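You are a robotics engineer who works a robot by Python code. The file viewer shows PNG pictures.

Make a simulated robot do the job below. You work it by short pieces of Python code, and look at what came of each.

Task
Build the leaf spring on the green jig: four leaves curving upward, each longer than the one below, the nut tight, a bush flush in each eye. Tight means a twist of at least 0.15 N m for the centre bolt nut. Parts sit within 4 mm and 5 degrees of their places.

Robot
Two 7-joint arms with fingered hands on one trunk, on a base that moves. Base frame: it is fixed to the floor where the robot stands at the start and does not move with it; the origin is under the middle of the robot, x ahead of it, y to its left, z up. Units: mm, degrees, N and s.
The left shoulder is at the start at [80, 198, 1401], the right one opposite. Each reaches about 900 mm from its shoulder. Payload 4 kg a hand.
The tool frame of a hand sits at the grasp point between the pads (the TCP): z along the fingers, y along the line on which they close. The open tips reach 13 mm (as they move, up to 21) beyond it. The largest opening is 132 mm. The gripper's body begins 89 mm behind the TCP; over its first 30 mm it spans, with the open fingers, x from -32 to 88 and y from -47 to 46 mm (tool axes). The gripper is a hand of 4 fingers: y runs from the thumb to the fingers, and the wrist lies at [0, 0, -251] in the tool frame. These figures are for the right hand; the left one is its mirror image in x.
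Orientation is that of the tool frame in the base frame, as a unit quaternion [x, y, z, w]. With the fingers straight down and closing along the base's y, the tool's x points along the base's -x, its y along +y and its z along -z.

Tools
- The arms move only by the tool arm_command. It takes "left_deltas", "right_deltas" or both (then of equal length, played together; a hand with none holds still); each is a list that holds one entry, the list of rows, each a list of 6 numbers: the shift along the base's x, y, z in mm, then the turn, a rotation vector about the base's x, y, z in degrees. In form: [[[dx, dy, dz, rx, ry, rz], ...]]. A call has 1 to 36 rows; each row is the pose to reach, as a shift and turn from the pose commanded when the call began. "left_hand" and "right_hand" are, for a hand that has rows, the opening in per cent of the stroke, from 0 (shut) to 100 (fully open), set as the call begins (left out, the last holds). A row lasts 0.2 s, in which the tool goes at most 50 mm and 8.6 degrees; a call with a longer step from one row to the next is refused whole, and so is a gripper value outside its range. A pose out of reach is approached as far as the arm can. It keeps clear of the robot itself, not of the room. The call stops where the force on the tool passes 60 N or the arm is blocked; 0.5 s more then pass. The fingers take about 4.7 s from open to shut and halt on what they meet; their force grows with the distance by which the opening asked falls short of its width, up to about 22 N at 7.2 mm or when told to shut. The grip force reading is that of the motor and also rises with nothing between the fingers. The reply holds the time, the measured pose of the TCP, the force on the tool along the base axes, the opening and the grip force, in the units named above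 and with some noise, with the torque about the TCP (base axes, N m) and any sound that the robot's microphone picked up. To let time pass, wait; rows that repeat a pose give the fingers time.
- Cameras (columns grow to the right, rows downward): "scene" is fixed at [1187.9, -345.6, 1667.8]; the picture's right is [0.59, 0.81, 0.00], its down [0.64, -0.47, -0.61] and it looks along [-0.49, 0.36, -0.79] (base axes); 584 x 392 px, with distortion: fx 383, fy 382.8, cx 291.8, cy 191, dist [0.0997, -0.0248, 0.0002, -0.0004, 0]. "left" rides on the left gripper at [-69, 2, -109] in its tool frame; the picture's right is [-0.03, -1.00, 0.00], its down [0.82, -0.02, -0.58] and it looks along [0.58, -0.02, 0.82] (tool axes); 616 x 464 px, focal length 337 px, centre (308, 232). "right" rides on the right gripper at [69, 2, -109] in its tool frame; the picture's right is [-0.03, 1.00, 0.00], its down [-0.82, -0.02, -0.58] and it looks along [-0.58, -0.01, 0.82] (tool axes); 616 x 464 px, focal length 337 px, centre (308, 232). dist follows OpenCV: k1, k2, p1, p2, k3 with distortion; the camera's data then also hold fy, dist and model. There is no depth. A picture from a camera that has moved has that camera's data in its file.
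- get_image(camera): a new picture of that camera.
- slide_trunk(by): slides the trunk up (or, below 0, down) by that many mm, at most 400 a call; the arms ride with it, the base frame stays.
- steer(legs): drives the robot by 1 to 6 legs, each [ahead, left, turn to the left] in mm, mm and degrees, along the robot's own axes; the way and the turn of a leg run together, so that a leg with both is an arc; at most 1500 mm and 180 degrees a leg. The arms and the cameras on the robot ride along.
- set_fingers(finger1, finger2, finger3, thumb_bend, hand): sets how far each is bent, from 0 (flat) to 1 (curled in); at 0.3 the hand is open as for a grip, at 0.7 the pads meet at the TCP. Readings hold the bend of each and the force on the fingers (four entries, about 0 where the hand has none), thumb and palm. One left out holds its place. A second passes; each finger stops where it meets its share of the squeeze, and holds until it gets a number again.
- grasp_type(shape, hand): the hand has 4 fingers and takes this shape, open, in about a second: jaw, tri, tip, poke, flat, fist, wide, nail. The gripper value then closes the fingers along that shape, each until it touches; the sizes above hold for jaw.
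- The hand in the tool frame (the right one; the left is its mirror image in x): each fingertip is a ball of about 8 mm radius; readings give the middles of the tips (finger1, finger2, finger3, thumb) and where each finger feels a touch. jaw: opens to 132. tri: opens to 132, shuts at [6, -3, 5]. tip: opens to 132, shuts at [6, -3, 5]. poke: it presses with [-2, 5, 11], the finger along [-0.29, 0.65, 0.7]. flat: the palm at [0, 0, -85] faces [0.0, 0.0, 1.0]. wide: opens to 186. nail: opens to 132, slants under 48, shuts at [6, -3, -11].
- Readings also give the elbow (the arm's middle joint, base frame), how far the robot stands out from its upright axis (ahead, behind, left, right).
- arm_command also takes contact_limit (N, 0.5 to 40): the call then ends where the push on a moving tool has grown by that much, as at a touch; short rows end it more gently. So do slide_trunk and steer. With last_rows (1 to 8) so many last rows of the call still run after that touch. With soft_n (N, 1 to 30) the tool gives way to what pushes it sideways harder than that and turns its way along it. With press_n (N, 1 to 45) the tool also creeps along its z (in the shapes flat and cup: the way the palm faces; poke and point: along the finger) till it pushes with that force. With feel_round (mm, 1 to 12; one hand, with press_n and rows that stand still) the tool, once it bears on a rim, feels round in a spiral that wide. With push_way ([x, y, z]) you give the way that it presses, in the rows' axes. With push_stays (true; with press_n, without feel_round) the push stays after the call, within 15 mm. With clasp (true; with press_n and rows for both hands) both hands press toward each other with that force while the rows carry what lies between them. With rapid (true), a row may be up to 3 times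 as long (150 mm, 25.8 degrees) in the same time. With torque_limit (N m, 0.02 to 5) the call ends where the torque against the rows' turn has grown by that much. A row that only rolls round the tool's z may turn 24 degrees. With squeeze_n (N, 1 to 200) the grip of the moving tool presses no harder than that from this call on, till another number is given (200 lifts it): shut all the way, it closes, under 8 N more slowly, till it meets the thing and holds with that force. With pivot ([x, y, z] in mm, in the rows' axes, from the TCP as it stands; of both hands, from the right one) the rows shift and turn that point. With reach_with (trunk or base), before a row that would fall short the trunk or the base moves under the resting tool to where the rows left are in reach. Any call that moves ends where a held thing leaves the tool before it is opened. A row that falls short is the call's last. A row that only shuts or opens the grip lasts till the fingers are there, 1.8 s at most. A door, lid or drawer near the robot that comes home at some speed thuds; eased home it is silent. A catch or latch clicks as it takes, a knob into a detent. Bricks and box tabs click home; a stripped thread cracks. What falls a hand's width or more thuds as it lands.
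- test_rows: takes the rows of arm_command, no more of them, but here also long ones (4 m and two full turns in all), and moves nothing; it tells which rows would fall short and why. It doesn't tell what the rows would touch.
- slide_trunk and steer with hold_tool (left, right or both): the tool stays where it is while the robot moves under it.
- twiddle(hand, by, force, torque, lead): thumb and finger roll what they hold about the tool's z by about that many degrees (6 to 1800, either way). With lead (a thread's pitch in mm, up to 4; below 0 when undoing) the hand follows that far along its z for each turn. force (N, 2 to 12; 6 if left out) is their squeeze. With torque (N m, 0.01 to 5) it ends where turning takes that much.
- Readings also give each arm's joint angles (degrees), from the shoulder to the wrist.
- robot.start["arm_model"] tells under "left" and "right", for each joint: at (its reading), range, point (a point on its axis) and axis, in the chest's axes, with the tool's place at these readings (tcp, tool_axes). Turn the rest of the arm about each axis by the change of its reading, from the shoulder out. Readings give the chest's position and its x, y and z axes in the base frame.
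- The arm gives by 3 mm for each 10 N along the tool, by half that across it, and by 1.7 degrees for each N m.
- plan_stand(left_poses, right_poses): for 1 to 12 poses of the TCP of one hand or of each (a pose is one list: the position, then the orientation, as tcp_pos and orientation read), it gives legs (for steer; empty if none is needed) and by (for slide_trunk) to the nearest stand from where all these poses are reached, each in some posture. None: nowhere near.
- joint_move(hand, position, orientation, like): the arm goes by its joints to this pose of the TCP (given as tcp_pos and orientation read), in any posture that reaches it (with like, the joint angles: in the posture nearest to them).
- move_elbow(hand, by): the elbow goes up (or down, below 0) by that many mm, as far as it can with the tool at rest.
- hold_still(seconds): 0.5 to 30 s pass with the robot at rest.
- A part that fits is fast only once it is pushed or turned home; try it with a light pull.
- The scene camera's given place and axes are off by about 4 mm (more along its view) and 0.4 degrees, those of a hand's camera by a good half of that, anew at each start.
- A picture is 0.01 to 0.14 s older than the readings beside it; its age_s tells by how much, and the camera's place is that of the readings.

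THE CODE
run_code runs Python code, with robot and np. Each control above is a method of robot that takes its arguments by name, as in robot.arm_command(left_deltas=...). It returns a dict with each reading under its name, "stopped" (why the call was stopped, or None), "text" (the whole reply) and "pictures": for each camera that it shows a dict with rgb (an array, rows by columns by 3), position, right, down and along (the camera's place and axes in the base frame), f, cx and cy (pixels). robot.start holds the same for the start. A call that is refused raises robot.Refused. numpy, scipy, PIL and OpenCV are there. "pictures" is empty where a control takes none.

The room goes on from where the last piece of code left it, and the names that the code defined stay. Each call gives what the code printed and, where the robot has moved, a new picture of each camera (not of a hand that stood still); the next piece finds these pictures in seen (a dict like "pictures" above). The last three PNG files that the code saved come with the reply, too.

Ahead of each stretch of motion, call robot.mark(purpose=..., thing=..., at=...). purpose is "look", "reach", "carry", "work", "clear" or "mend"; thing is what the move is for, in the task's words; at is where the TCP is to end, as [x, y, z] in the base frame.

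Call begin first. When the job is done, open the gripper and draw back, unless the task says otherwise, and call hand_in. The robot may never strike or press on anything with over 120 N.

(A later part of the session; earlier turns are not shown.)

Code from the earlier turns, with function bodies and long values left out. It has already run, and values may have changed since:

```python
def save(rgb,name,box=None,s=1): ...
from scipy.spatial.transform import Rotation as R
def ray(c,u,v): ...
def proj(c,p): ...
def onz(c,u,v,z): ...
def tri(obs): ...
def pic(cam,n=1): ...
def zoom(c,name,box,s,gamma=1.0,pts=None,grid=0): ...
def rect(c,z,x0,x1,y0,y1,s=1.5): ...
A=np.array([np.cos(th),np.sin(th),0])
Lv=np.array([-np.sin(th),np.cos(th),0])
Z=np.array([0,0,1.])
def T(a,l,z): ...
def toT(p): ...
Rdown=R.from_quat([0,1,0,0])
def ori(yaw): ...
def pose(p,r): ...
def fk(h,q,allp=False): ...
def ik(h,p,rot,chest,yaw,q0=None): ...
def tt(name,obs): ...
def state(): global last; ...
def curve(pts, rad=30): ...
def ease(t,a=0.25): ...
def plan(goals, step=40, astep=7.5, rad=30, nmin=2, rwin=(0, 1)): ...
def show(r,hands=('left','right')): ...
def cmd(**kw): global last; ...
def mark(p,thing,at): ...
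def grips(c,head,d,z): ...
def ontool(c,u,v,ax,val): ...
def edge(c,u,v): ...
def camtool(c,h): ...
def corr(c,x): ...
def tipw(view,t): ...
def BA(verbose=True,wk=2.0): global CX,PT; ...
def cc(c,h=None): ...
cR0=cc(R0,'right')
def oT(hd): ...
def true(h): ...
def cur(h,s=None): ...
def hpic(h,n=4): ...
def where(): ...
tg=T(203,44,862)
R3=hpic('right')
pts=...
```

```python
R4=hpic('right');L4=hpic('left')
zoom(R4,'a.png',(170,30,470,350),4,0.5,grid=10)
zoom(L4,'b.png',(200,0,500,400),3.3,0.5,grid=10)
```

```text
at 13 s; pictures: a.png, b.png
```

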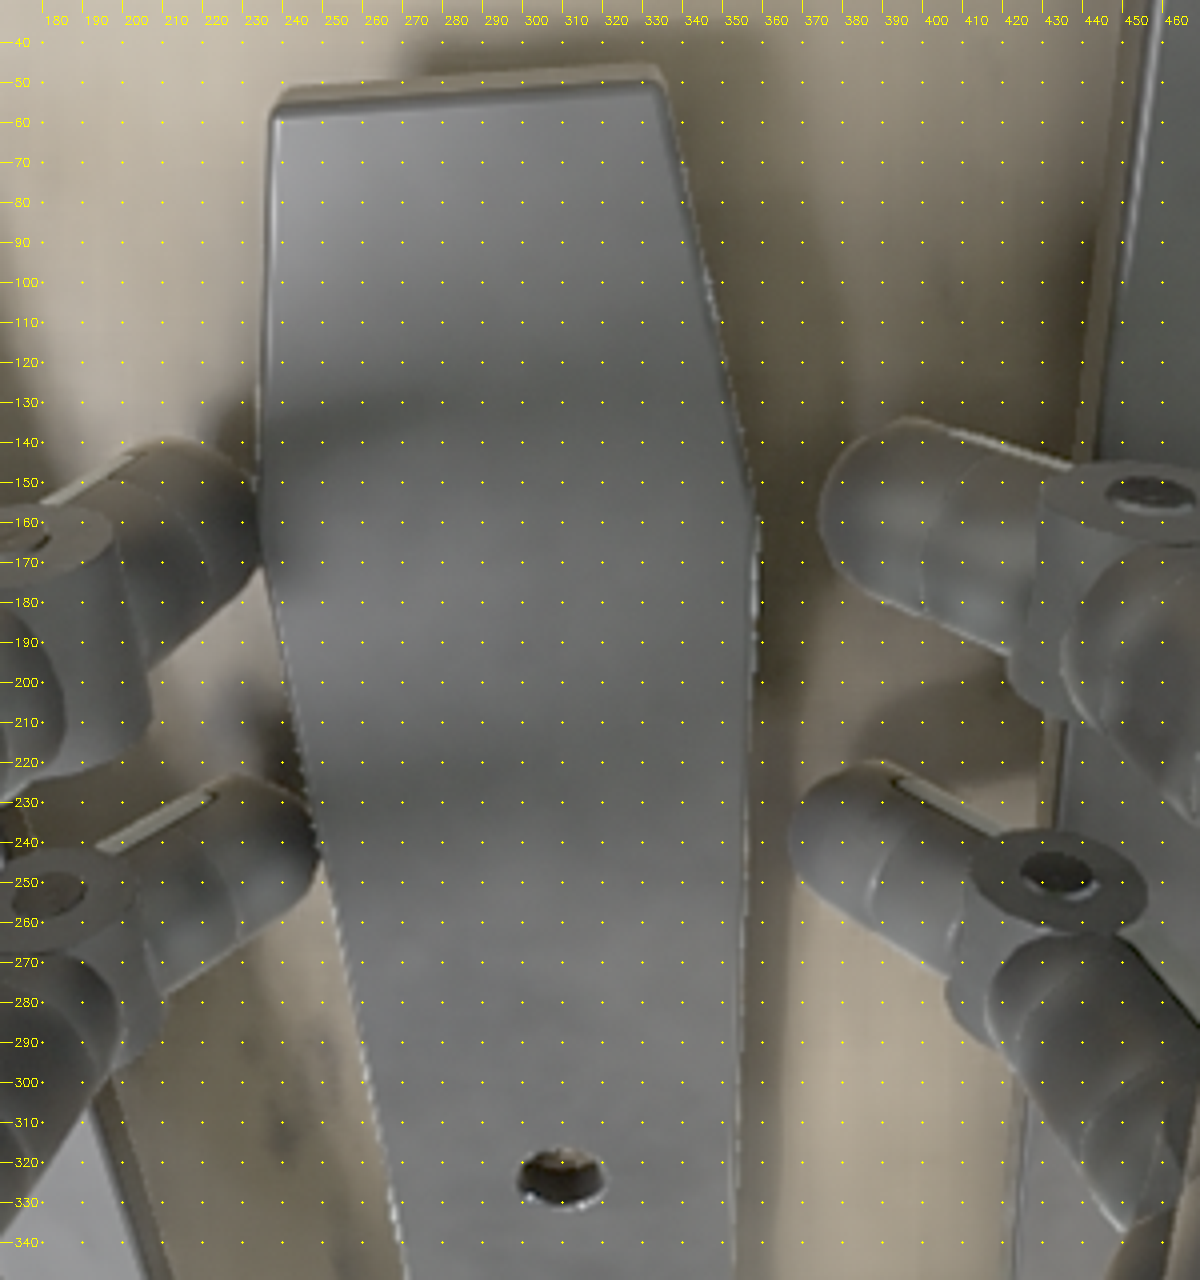

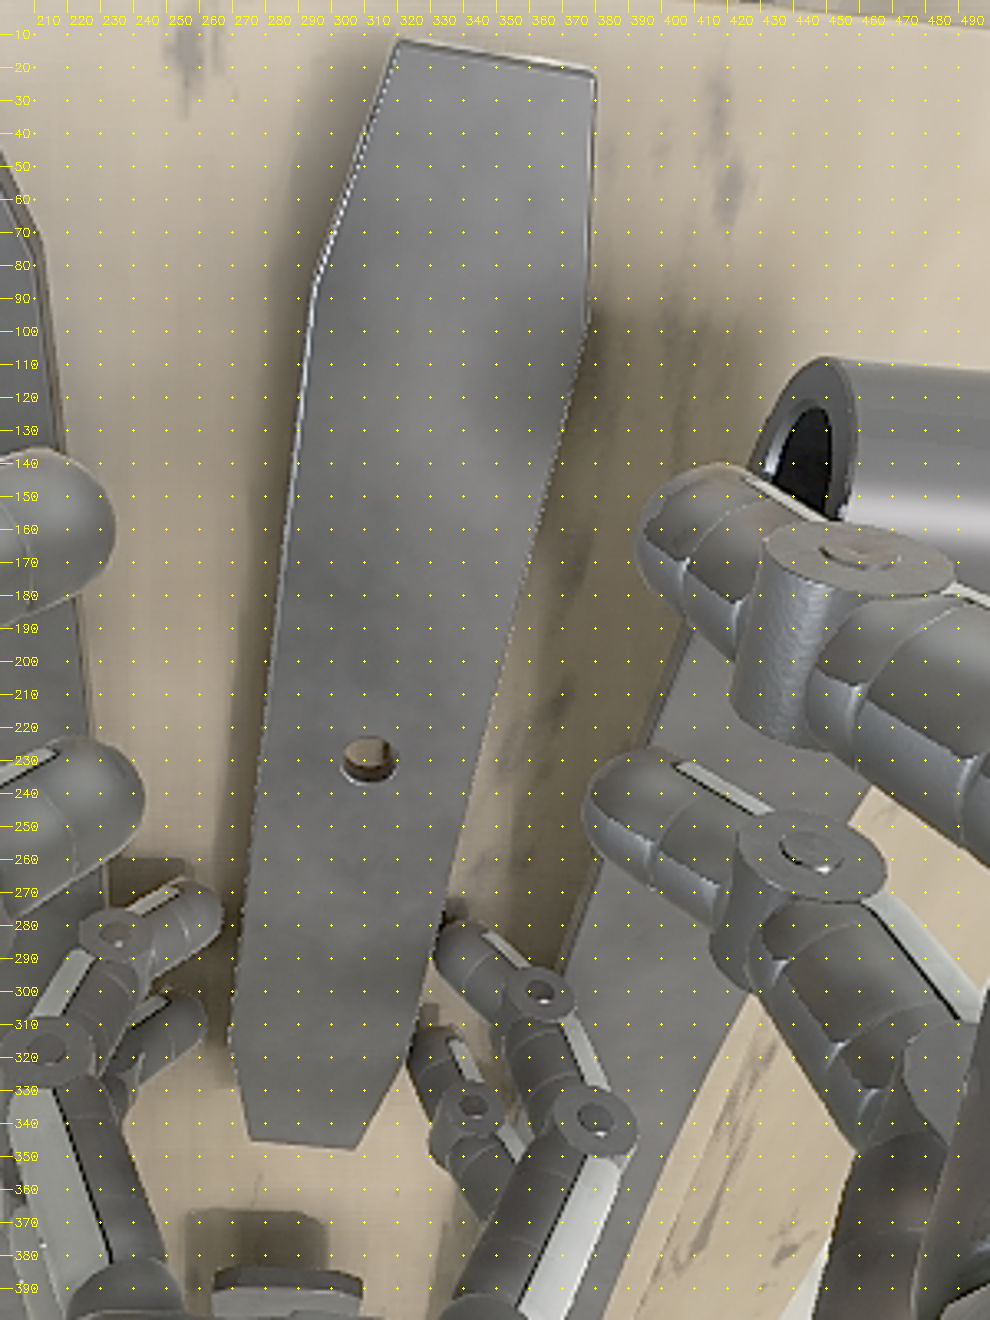

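```python
h1=tt('hole1',[(L4,311.6,230),(R4,309.7,324.5)])
a_=tt('sh near',[(L4,268.7,317),(R4,359,160)]);b_=tt('sh far',[(L4,323,321),(R4,234,164)])
tt('e near',[(L4,275.5,344.7),(R4,334.5,53)]);tt('e far',[(L4,307.5,348),(R4,237.5,59)])
def intool(c,p): return c['rot'].inv().apply(p-c['tcp'])
print(intool(R4,h1),intool(R4,a_),intool(R4,b_))
```

```text
hole1 [898.2 165.3 844. ] T [200.9 186.7 844. ] [0.2, 0.2]
sh near [856.8  82.2 846.1] T [175.6  97.3 846.1] [0.0, 0.0]
sh far [900.9  72.2 844.5] T [220.8  95.6 844.5] [0.4, 0.4]
e near [857.7  46.9 847.1] T [183.   62.7 847.1] [0.2, 0.2]
e far [885.5  40.6 847.4] T [211.6  61.7 847.4] [0.2, 0.2]
[-71.2  -1.6   3.5] [19.5 18.1  1. ] [ 18.4 -27.1   2.6]
at 13 s; pictures: none, as the robot has not moved
```

```python
def rows(ds,rv=(0,0,0)): return [[[float(x) for x in list(d[0]*A+d[1]*Lv+d[2]*Z)+list(rv)] for d in ds]]
r=cmd(right_deltas=rows([(1.5,2,0),(2.5,2,0),(2.5,2,0),(2.5,2,0)]),right_hand=0)
print(r['right_fingertips'],[k for k in r if 'touch' in k],[r[k] for k in r if 'touch' in k])
mark('carry','shortest leaf',T(2.7,-66.5,868))
r=cmd(right_deltas=rows([(0,0,2),(0,0,7),(0,0,15),(0,0,24),(0,0,30)]))
print(r['text'])
```

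```text
t 15.3 stopped: None
   right joints allow a turn about the tool's z of: [160.0, -190.0]
   chest position: [335.1, 68.1, 1396.2]
right T [196.8 117.2 848.4] ypr [75.7 -0.1 -0.2] F [0.1, 0.6, -0.4] M [-0.04, 0.03, -0.02] w 43.2 g 21.6 [19.2, 18.8, 19.8, 0.1, 18.3, 0.0]
[[18.0, 25.1, 4.7], [-17.6, 27.2, 5.5], [-17.4, -27.9, 3.8], [18.3, -29.8, 4.2]] ['right_touch'] [[[17.6, 20.0, 4.5], [-19.0, 21.9, 5.5], [-17.4, -22.2, 4.3], [18.9, -24.6, 4.1]]]
t 16.9 stopped: stopped in row 5 (right hand): the held thing left the tool; the commanded pose is now the measured one
   right joints allow a turn about the tool's z of: [160.0, -180.0]
   chest position: [334.9, 67.5, 1396.8]
   stopped in row 5 (right hand): the held thing left the tool; the commanded pose is now the measured one
right T [197.6 119.  880.1] ypr [75.7 -0.2 -0.1] F [-0.1, -0.7, -0.2] M [-0.02, -0.02, -0.02] w 15.6 g 0.0 [0.0, 0.0, 0.0, 0.0, 0.0, 0.0]
time: 16.9
left_tcp_pos: [901.2, 228.5, 925.6]
left_orientation: [-0.671, 0.741, 0.001, -0.001]
left_ft_force: [-0.1, -0.5, -0.4]
left_wrist_torque: [-0.02, 0.03, 0.02]
left_width: 56.6
left_finger_force: 0.0
left_shape: jaw
left_bend: [0.53, 0.53, 0.53, 0.53]
left_finger forces: [0.0, 0.0, 0.0, 0.0, 0.1, 0.0]
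left_fingertips: [[-18.4, 36.4, 4.3], [18.4, 36.3, 5.4], [19.0, -35.4, 4.9], [-18.1, -35.7, 5.1]]
left_joint angles: [8.2, 1.3, 44.8, 58.1, 132.0, 131.3, -51.3]
left_elbow: [596.6, 236.6, 1141.2]
right_tcp_pos: [882.5, 99.4, 880.1]
right_orientation: [-0.614, 0.79, 0.0, 0.002]
right_ft_force: [-0.1, -0.7, -0.2]
right_wrist_torque: [-0.02, -0.02, -0.02]
right_width: 15.6
right_finger_force: 0.0
right_shape: jaw
right_bend: [0.74, 0.72, 0.71, 0.64]
right_finger forces: [0.0, 0.0, 0.0, 0.0, 0.0, 0.0]
right_fingertips: [[17.4, 1.8, -0.4], [-17.5, 6.8, 1.3], [-18.5, -8.1, 1.7], [18.3, -13.0, 3.1]]
right_joint angles: [-35.9, 36.1, 19.8, 28.8, 148.6, 101.5, 8.2]
right_elbow: [606.8, -32.6, 1196.8]
right joints allow a turn about the tool's z of: [160.0, -180.0]
trunk travel left (down, up): [-807.0, 33.0]
robot x, y, heading: [328.2, 65.1, -10.4]
stands out: [603.0, 275.0, 358.0, 291.0]
chest position: [334.9, 67.5, 1396.8]
chest axes: [[0.9833, -0.182, -0.0026], [0.182, 0.9833, -0.0012], [0.0028, 0.0007, 1.0]]
stopped in row 5 (right hand): the held thing left the tool; the commanded pose is now the measured one
at 17 s; pictures: scene, right
```

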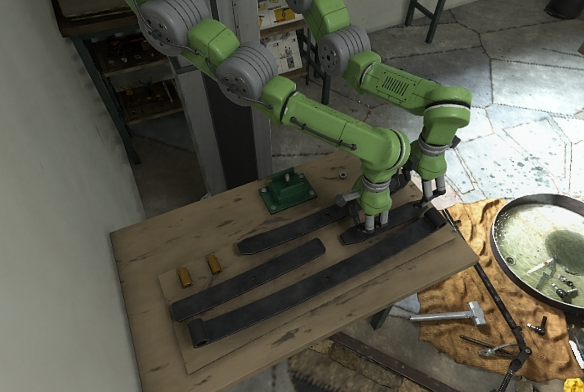

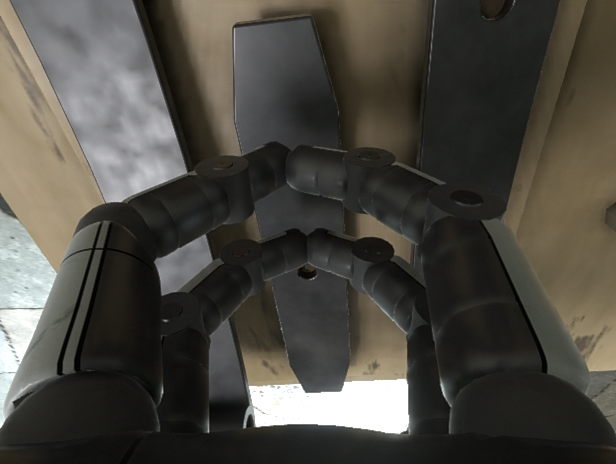

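```python
R5=hpic('right');L5=hpic('left');S5=cc(pic('scene',4),'scene')
zoom(R5,'a.png',(170,0,470,420),3.2,0.5,grid=10)
zoom(L5,'b.png',(200,0,500,400),3.3,0.5,grid=10)
zoom(S5,'c.png',(310,165,460,290),7,0.6,grid=10)
```

```text
at 17 s; pictures: a.png, b.png, c.png
```

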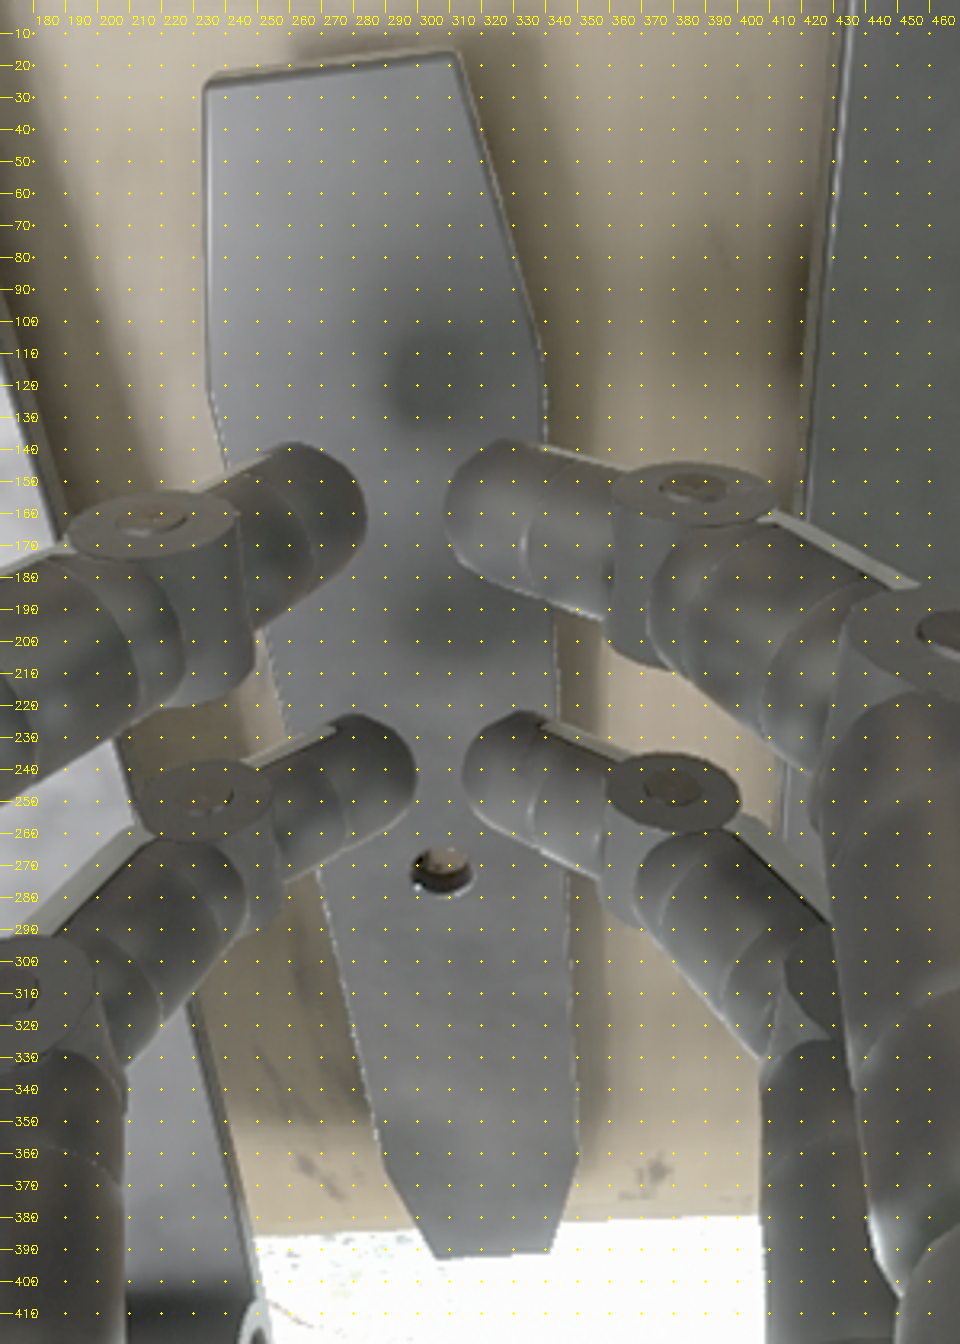

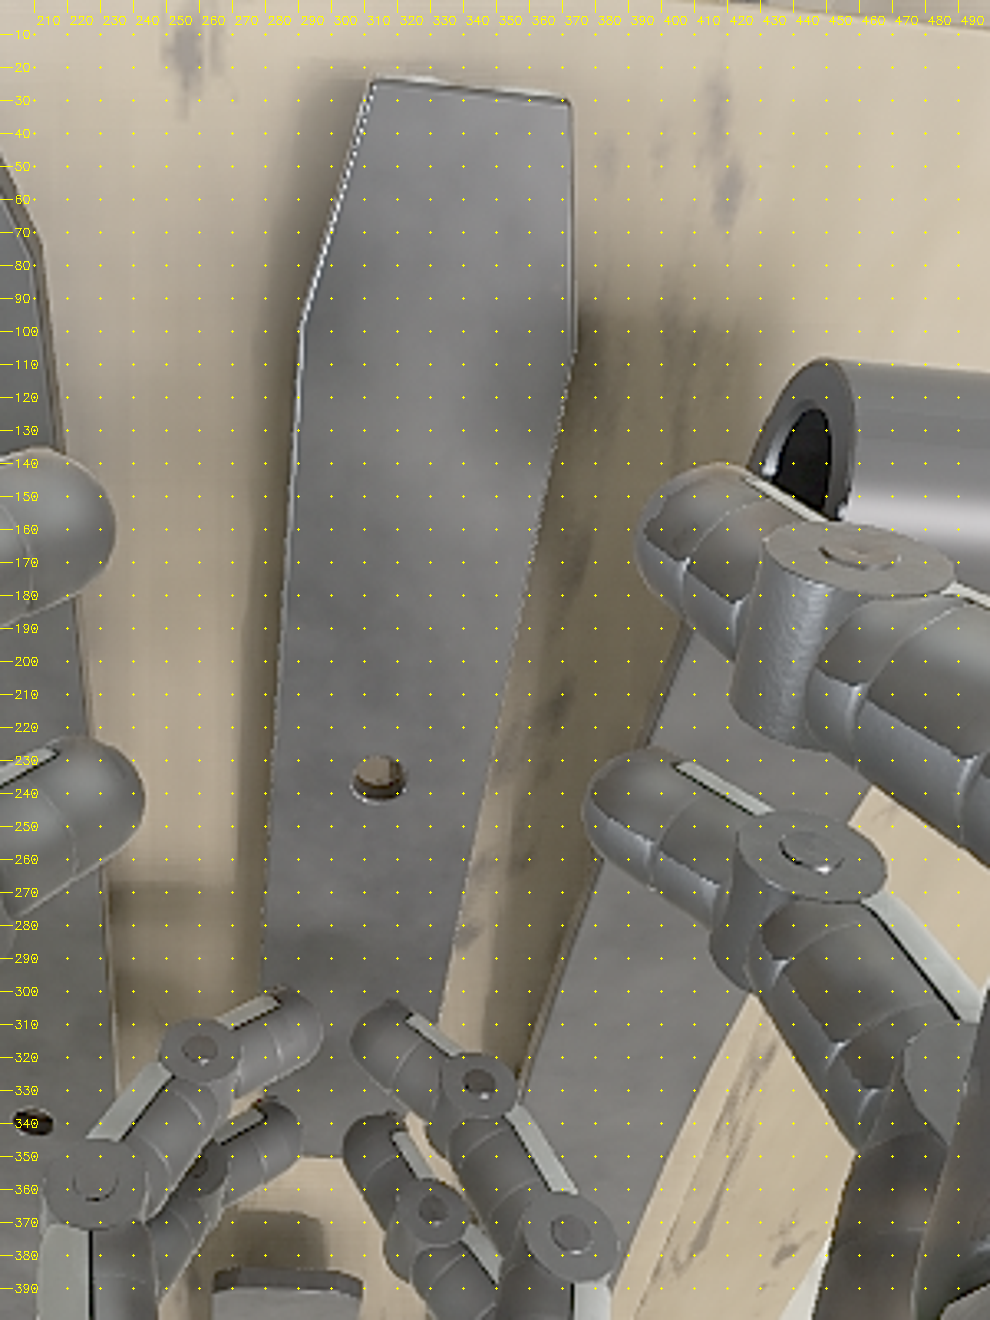

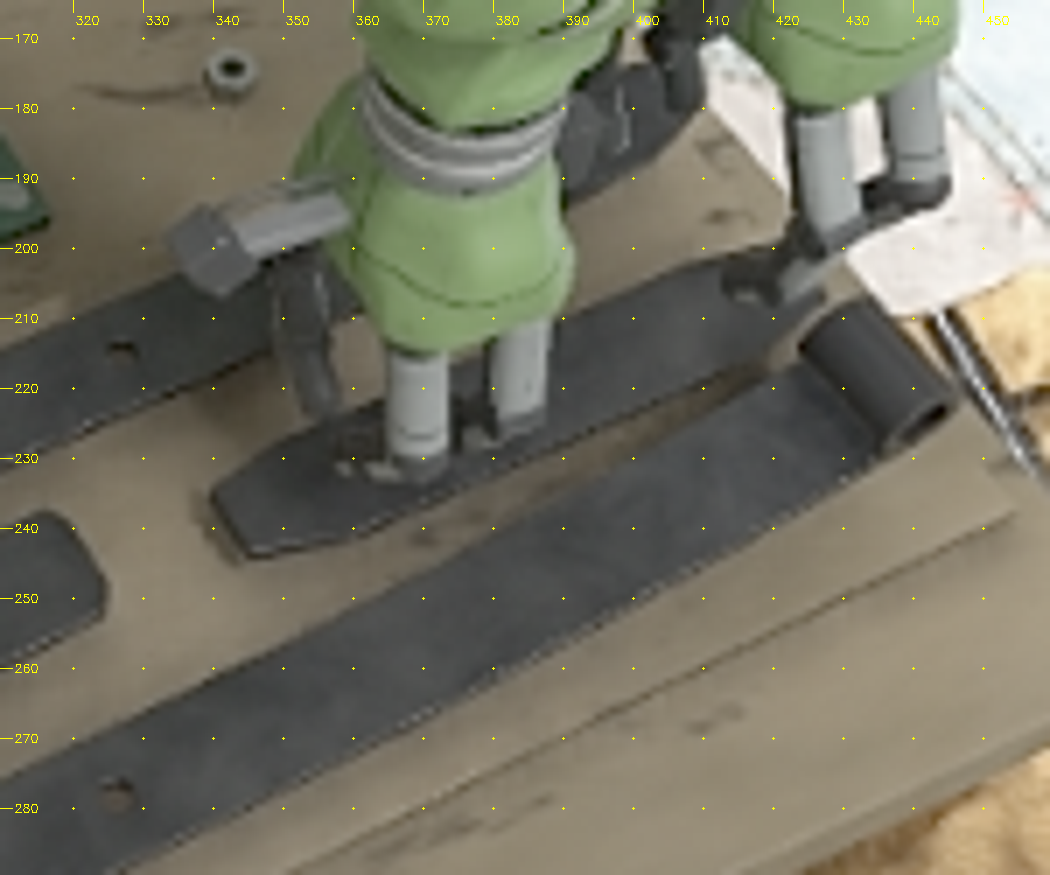

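```python
h1=tt('hole1',[(L5,314.3,235.5),(R5,307.5,272.2)])
a_=tt('e near',[(L5,312.3,24.7),(R5,341.5,391.3)]);b_=tt('e far',[(L5,372,31),(R5,306,393)])
print(toT(onz(R5,311.5,18,847.5)),toT(onz(R5,234,28,847.5)))
for u,v in [(203,232),(218,290),(233,346),(245,400)]: print(edge(R3,u,v))
def oTp(hd,p): return R.from_euler('z',hd,degrees=True)*R.from_rotvec(A*p,degrees=True)*oT(0)
```

```text
hole1 [900.3 160.8 844.4] T [203.8 182.6 844.4] [0.2, 0.2]
e near [907.9 285.  847.6] T [188.1 306.  847.6] [0.3, 0.3]
e far [935.7 280.3 847.4] T [216.3 306.6 847.4] [0.1, 0.1]
[191.4  58.6 847.5] [219.6  59.2 847.5]
[251.5  60.3 848.1]
[251.1  93.9 850.9]
[250.  132.8 855.3]
[249.6 177.1 861.8]
at 17 s; pictures: none, as the robot has not moved
```

```python
mark('mend','shortest leaf',T(194,114.3,845))
r=cmd(**plan({'right':([T(202,114.3,868)],oTp(-3.5,-8))},nmin=6),right_hand=38)
if r['right_width']>47:
    r=cmd(**plan({'right':([T(201.6,114.3,857.5),T(199,114.3,853.5),T(193.8,114.3,845)],oTp(-3.5,-8))},step=5,rad=3),contact_limit=5)
where()
R6=hpic('right');L6=hpic('left')
zoom(R6,'a.png',(170,30,470,400),3.5,0.5,grid=10)
zoom(L6,'b.png',(200,0,500,400),3.3,0.5,grid=10)
```

```text
t 19.0 stopped: None
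   right joints allow a turn about the tool's z of: [150.0, -190.0]
   chest position: [335.2, 67.5, 1396.8]
right T [203.6 114.  868.2] ypr [75.8  7.9 -0.1] F [0.3, -1.0, 0.5] M [0.0, -0.01, 0.0] w 49.2 g 0.0 [0.1, 0.1, 0.0, 0.0, 0.1, 0.0]
t 20.1 stopped: None
   right hand out of reach, approached as far as the arm can: row 3 (row 3: the arm is stretched; short by 6.0 mm and 0.0 degrees)
   right joints allow a turn about the tool's z of: [150.0, -190.0]
   chest position: [335.3, 67.7, 1396.8]
right T [199.7 114.3 863.4] ypr [75.8  7.9 -0.1] F [0.0, -0.3, 0.0] M [0.01, 0.0, 0.0] w 49.2 g 0.2 [0.1, 0.1, 0.1, 0.0, 0.1, 0.0]
left cam T [193.59, 250.68, 925.73] [4.99, -0.05, 0.19]
right cam T [199.91, 113.61, 862.01] [-3.53, 8.05, -0.03]
at 20 s; pictures: scene, right, a.png, b.png
```

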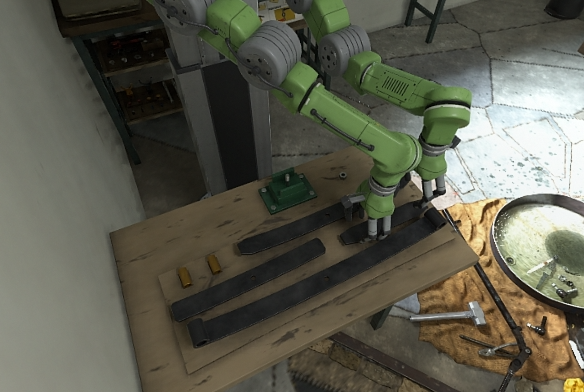

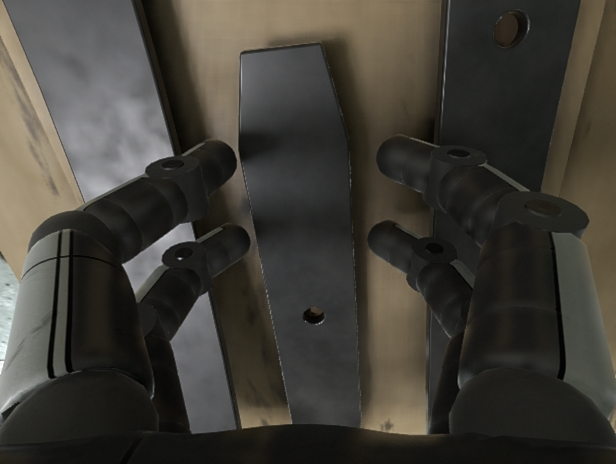

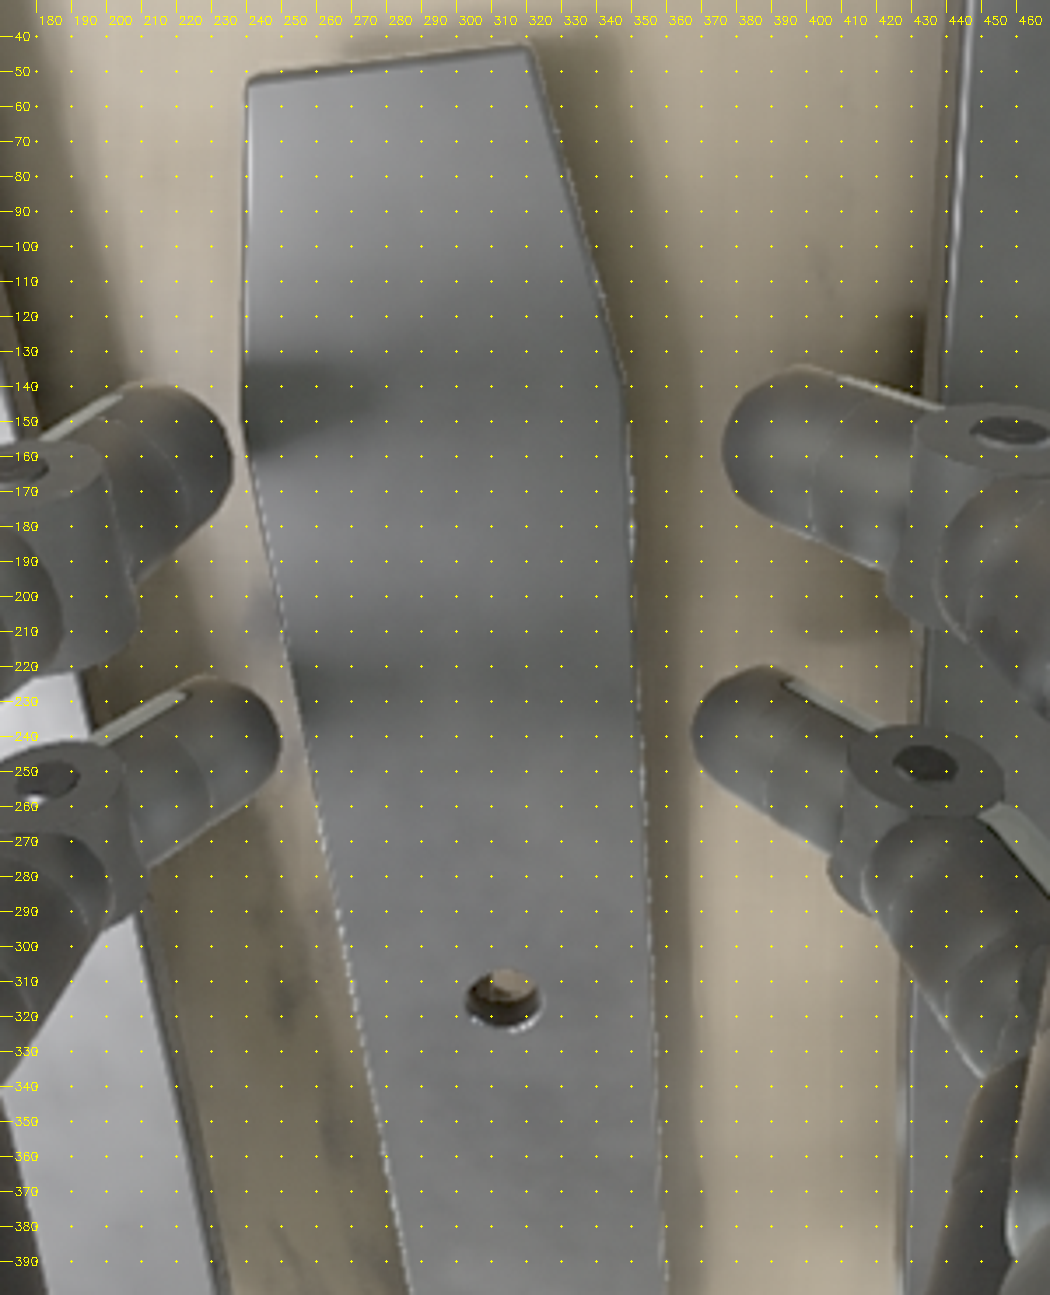

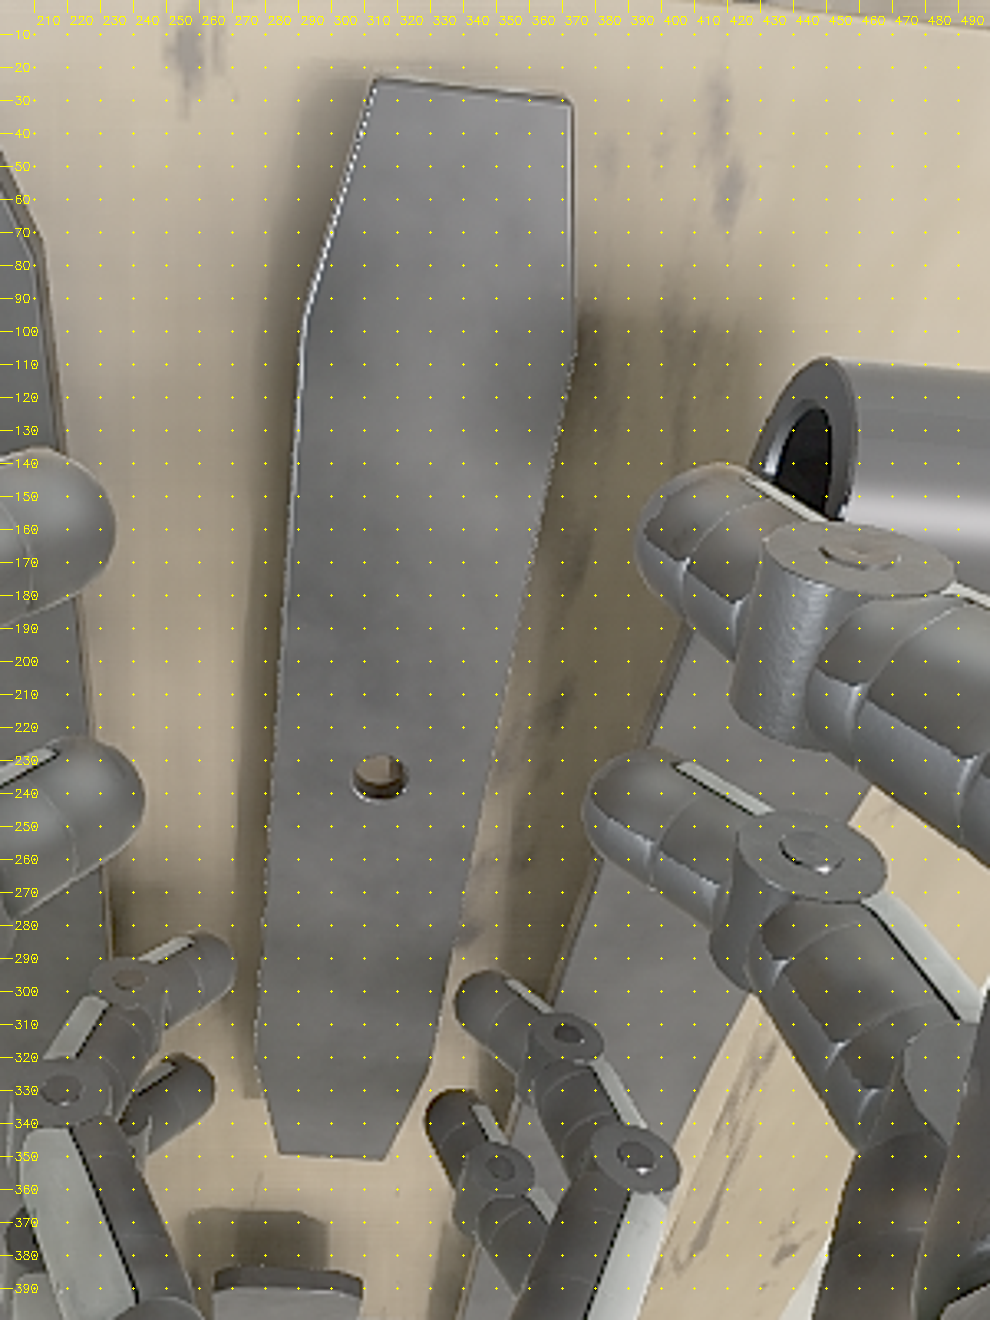

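```python
r=robot.slide_trunk(by=-55,hold_tool='both');last=r;show(r);where()
kw=plan({'right':([T(201.3,114.3,857.5),T(199,114.3,853.5),T(193.8,114.3,845)],oTp(-3.5,-8))},step=5,rad=3)
r=cmd(**kw,contact_limit=5)
where()
R6=hpic('right');L6=hpic('left')
zoom(R6,'a.png',(170,30,470,400),3.5,0.5,grid=10)
zoom(L6,'b.png',(200,0,500,400),3.3,0.5,grid=10)
```

```text
t 21.7 stopped: None
   chest position: [334.2, 68.0, 1350.4]
left T [192.3 248.9 925.4] ypr [84.3  0.   0.2] F [0.1, 0.9, 0.3] M [-0.02, 0.01, 0.05] w 56.6 g 0.0 [0.0, 0.0, 0.0, 0.1, 0.1, 0.1]
right T [200.4 113.6 863.7] ypr [75.7  7.9 -0. ] F [-0.2, -0.2, 0.3] M [-0.02, -0.01, 0.04] w 49.2 g 0.1 [0.1, 0.0, 0.0, 0.0, 0.0, 0.0]
left cam T [193.83, 250.34, 925.58] [4.96, -0.01, 0.18]
right cam T [200.41, 113.17, 864.55] [-3.57, 8.01, -0.06]
t 23.4 stopped: None
   right joints allow a turn about the tool's z of: [160.0, -180.0]
   chest position: [333.8, 67.8, 1350.7]
right T [193.2 114.8 845.3] ypr [75.8  7.8 -0.2] F [0.6, 0.0, 2.0] M [0.08, 0.01, -0.01] w 50.1 g 0.1 [0.1, 1.2, 1.7, 0.0, 0.1, 0.0]
left cam T [193.54, 250.48, 925.83] [4.98, -0.06, 0.18]
right cam T [192.59, 115.36, 844.52] [-3.58, 7.83, -0.12]
at 23 s; pictures: scene, right, a.png, b.png
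```

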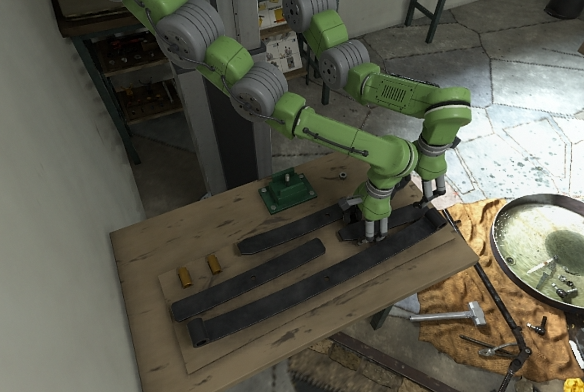

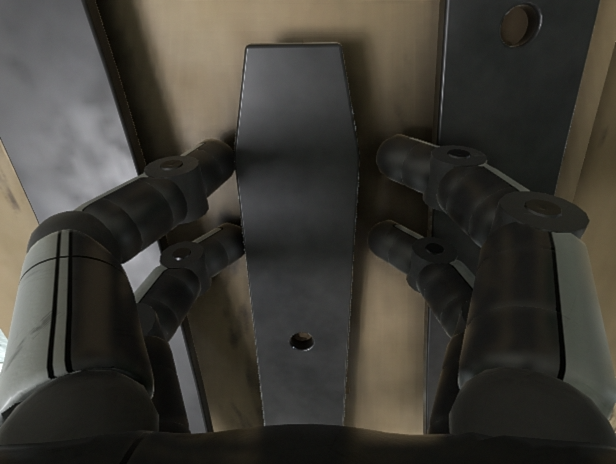

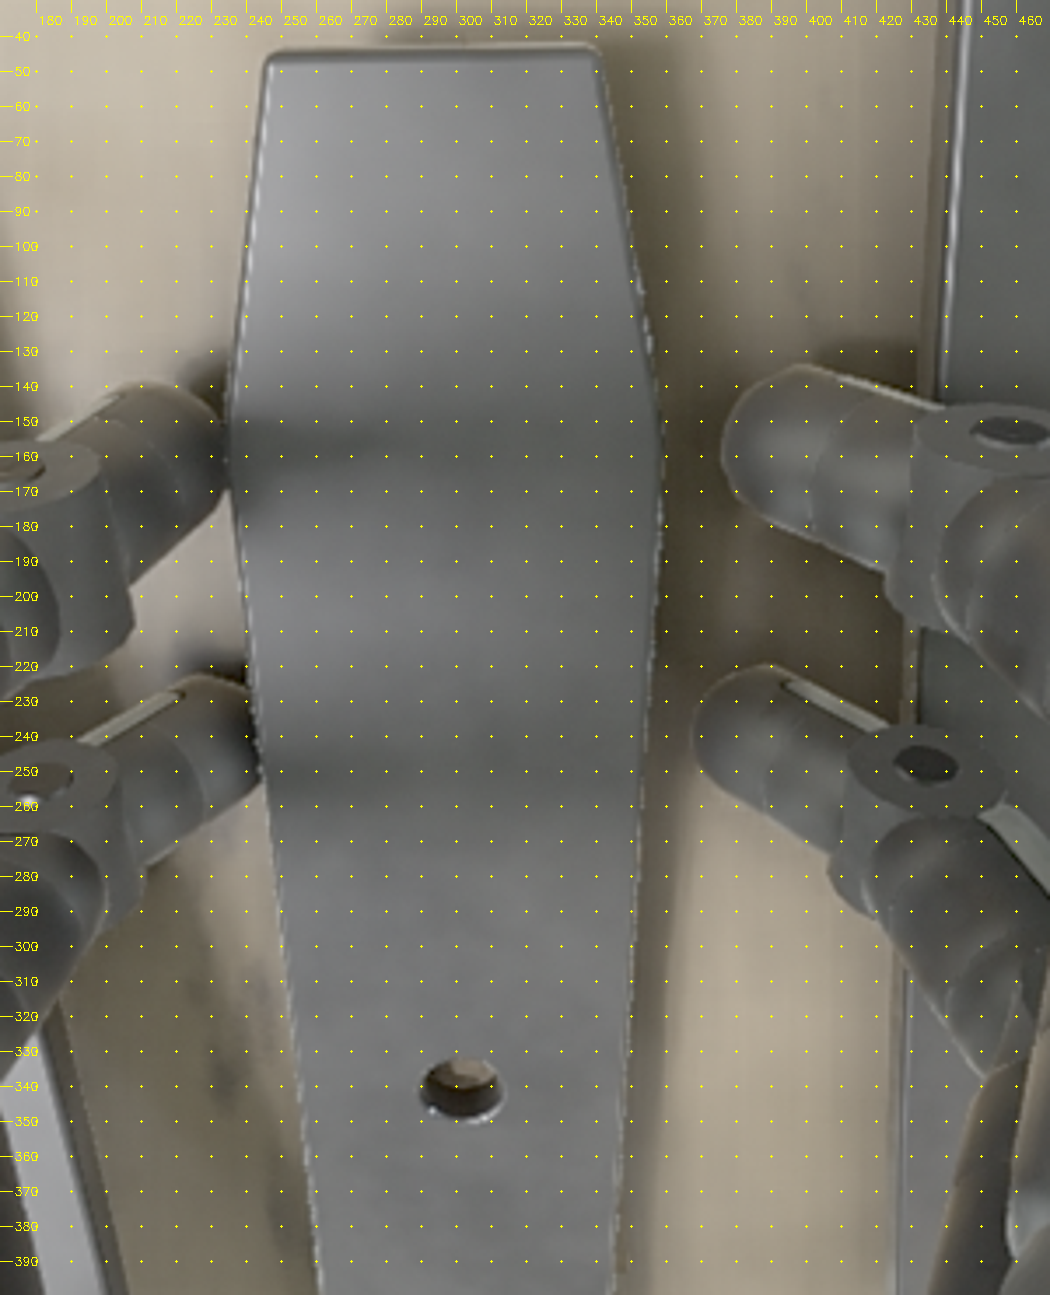

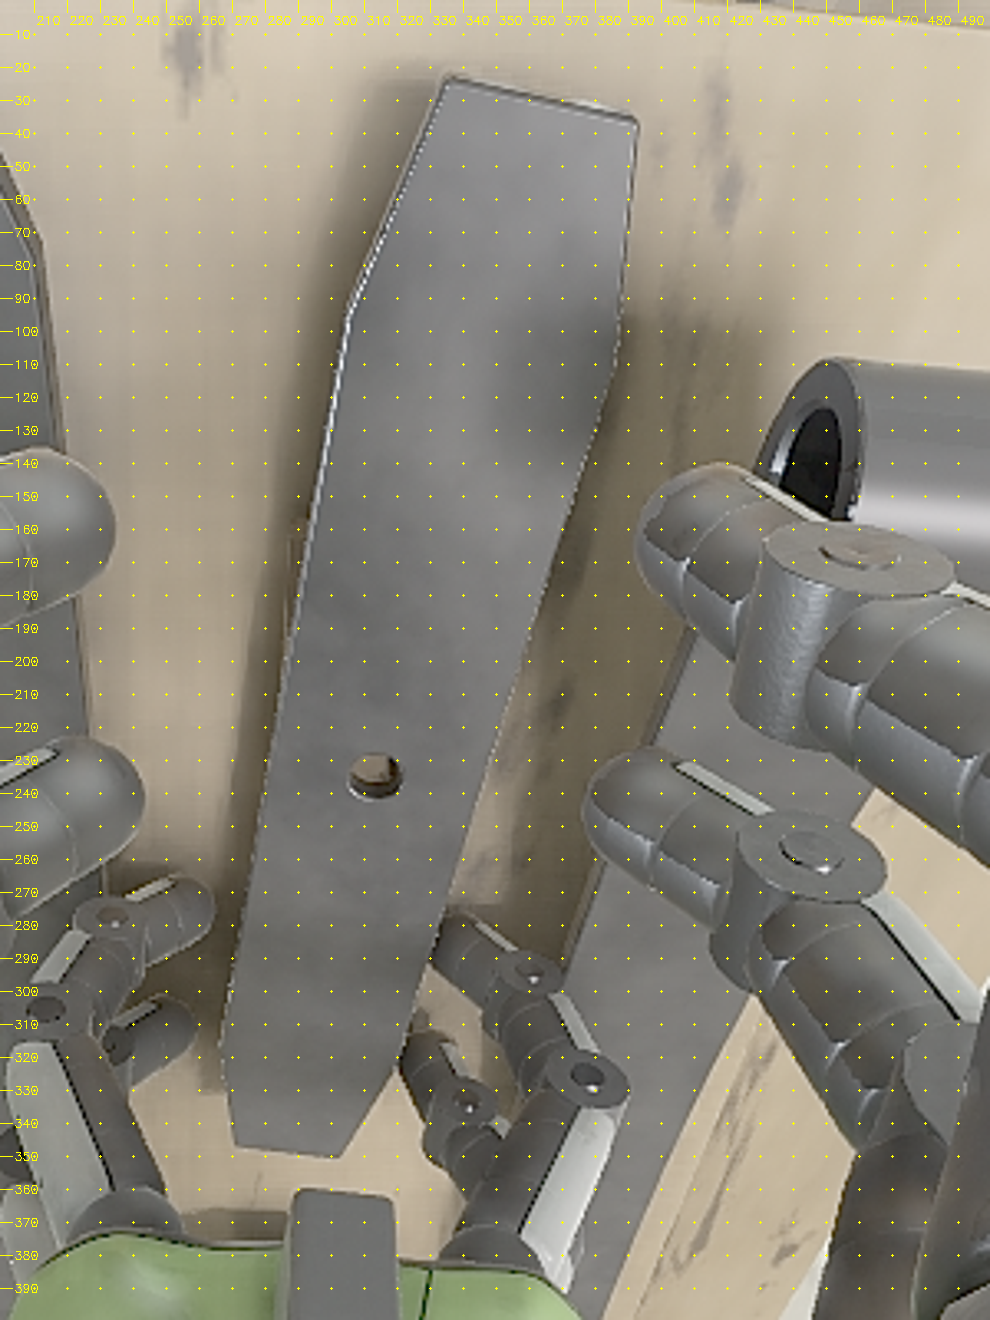

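```python
r=cmd(right_deltas=rows([(2,0,0),(3.5,0,0),(3.5,0,0)]),right_hand=0)
print(r['right_fingertips'],r.get('right_touch'))
Ra=hpic('right',1)
mark('carry','shortest leaf',T(2.7,-66.5,868))
r=cmd(right_deltas=rows([(0,0,1.5),(0,0,4),(0,0,6)]))
print(r['right_fingertips'],r.get('right_touch'))
Rb=hpic('right',1);Lb=hpic('left',1)
where()
zoom(Ra,'a.png',(170,30,470,400),3.5,0.5,grid=10)
zoom(Rb,'b.png',(170,30,470,400),3.5,0.5,grid=10)
zoom(Lb,'c.png',(200,0,500,400),3.3,0.5,grid=10)
```

```text
t 24.6 stopped: None
   right joints allow a turn about the tool's z of: [160.0, -180.0]
   chest position: [334.0, 68.2, 1350.6]
right T [196.6 114.4 844.4] ypr [75.8  7.8 -0.2] F [-1.4, -0.5, 1.3] M [-0.01, -0.12, 0.06] w 43.0 g 22.0 [17.5, 17.4, 20.2, 0.0, 16.8, 0.0]
[[18.6, 25.3, 4.9], [-18.1, 24.3, 4.4], [-18.1, -29.5, 5.3], [17.8, -30.0, 4.2]] [[17.5, 20.1, 4.8], [-19.6, 20.3, 5.9], [-18.6, -24.8, 5.3], [17.6, -25.2, 4.4]]
t 25.5 stopped: None
   right joints allow a turn about the tool's z of: [160.0, -180.0]
   chest position: [334.5, 68.1, 1350.6]
right T [195.6 115.9 849.3] ypr [75.7  8.2 -0. ] F [0.1, 0.2, -5.1] M [-0.17, 0.06, 0.01] w 42.9 g 22.1 [20.3, 19.0, 19.1, 0.0, 20.0, 0.1]
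[[18.6, 25.3, 4.9], [-17.7, 24.9, 5.1], [-18.1, -29.5, 5.3], [17.8, -30.0, 4.2]] [[18.6, 19.8, 4.9], [-18.3, 20.0, 5.2], [-18.3, -24.1, 5.3], [18.3, -24.8, 3.5]]
left cam T [193.87, 250.73, 925.64] [4.98, -0.05, 0.2]
right cam T [196.13, 113.86, 848.71] [-3.53, 8.27, -0.05]
at 26 s; pictures: scene, right, a.png, b.png, c.png
```

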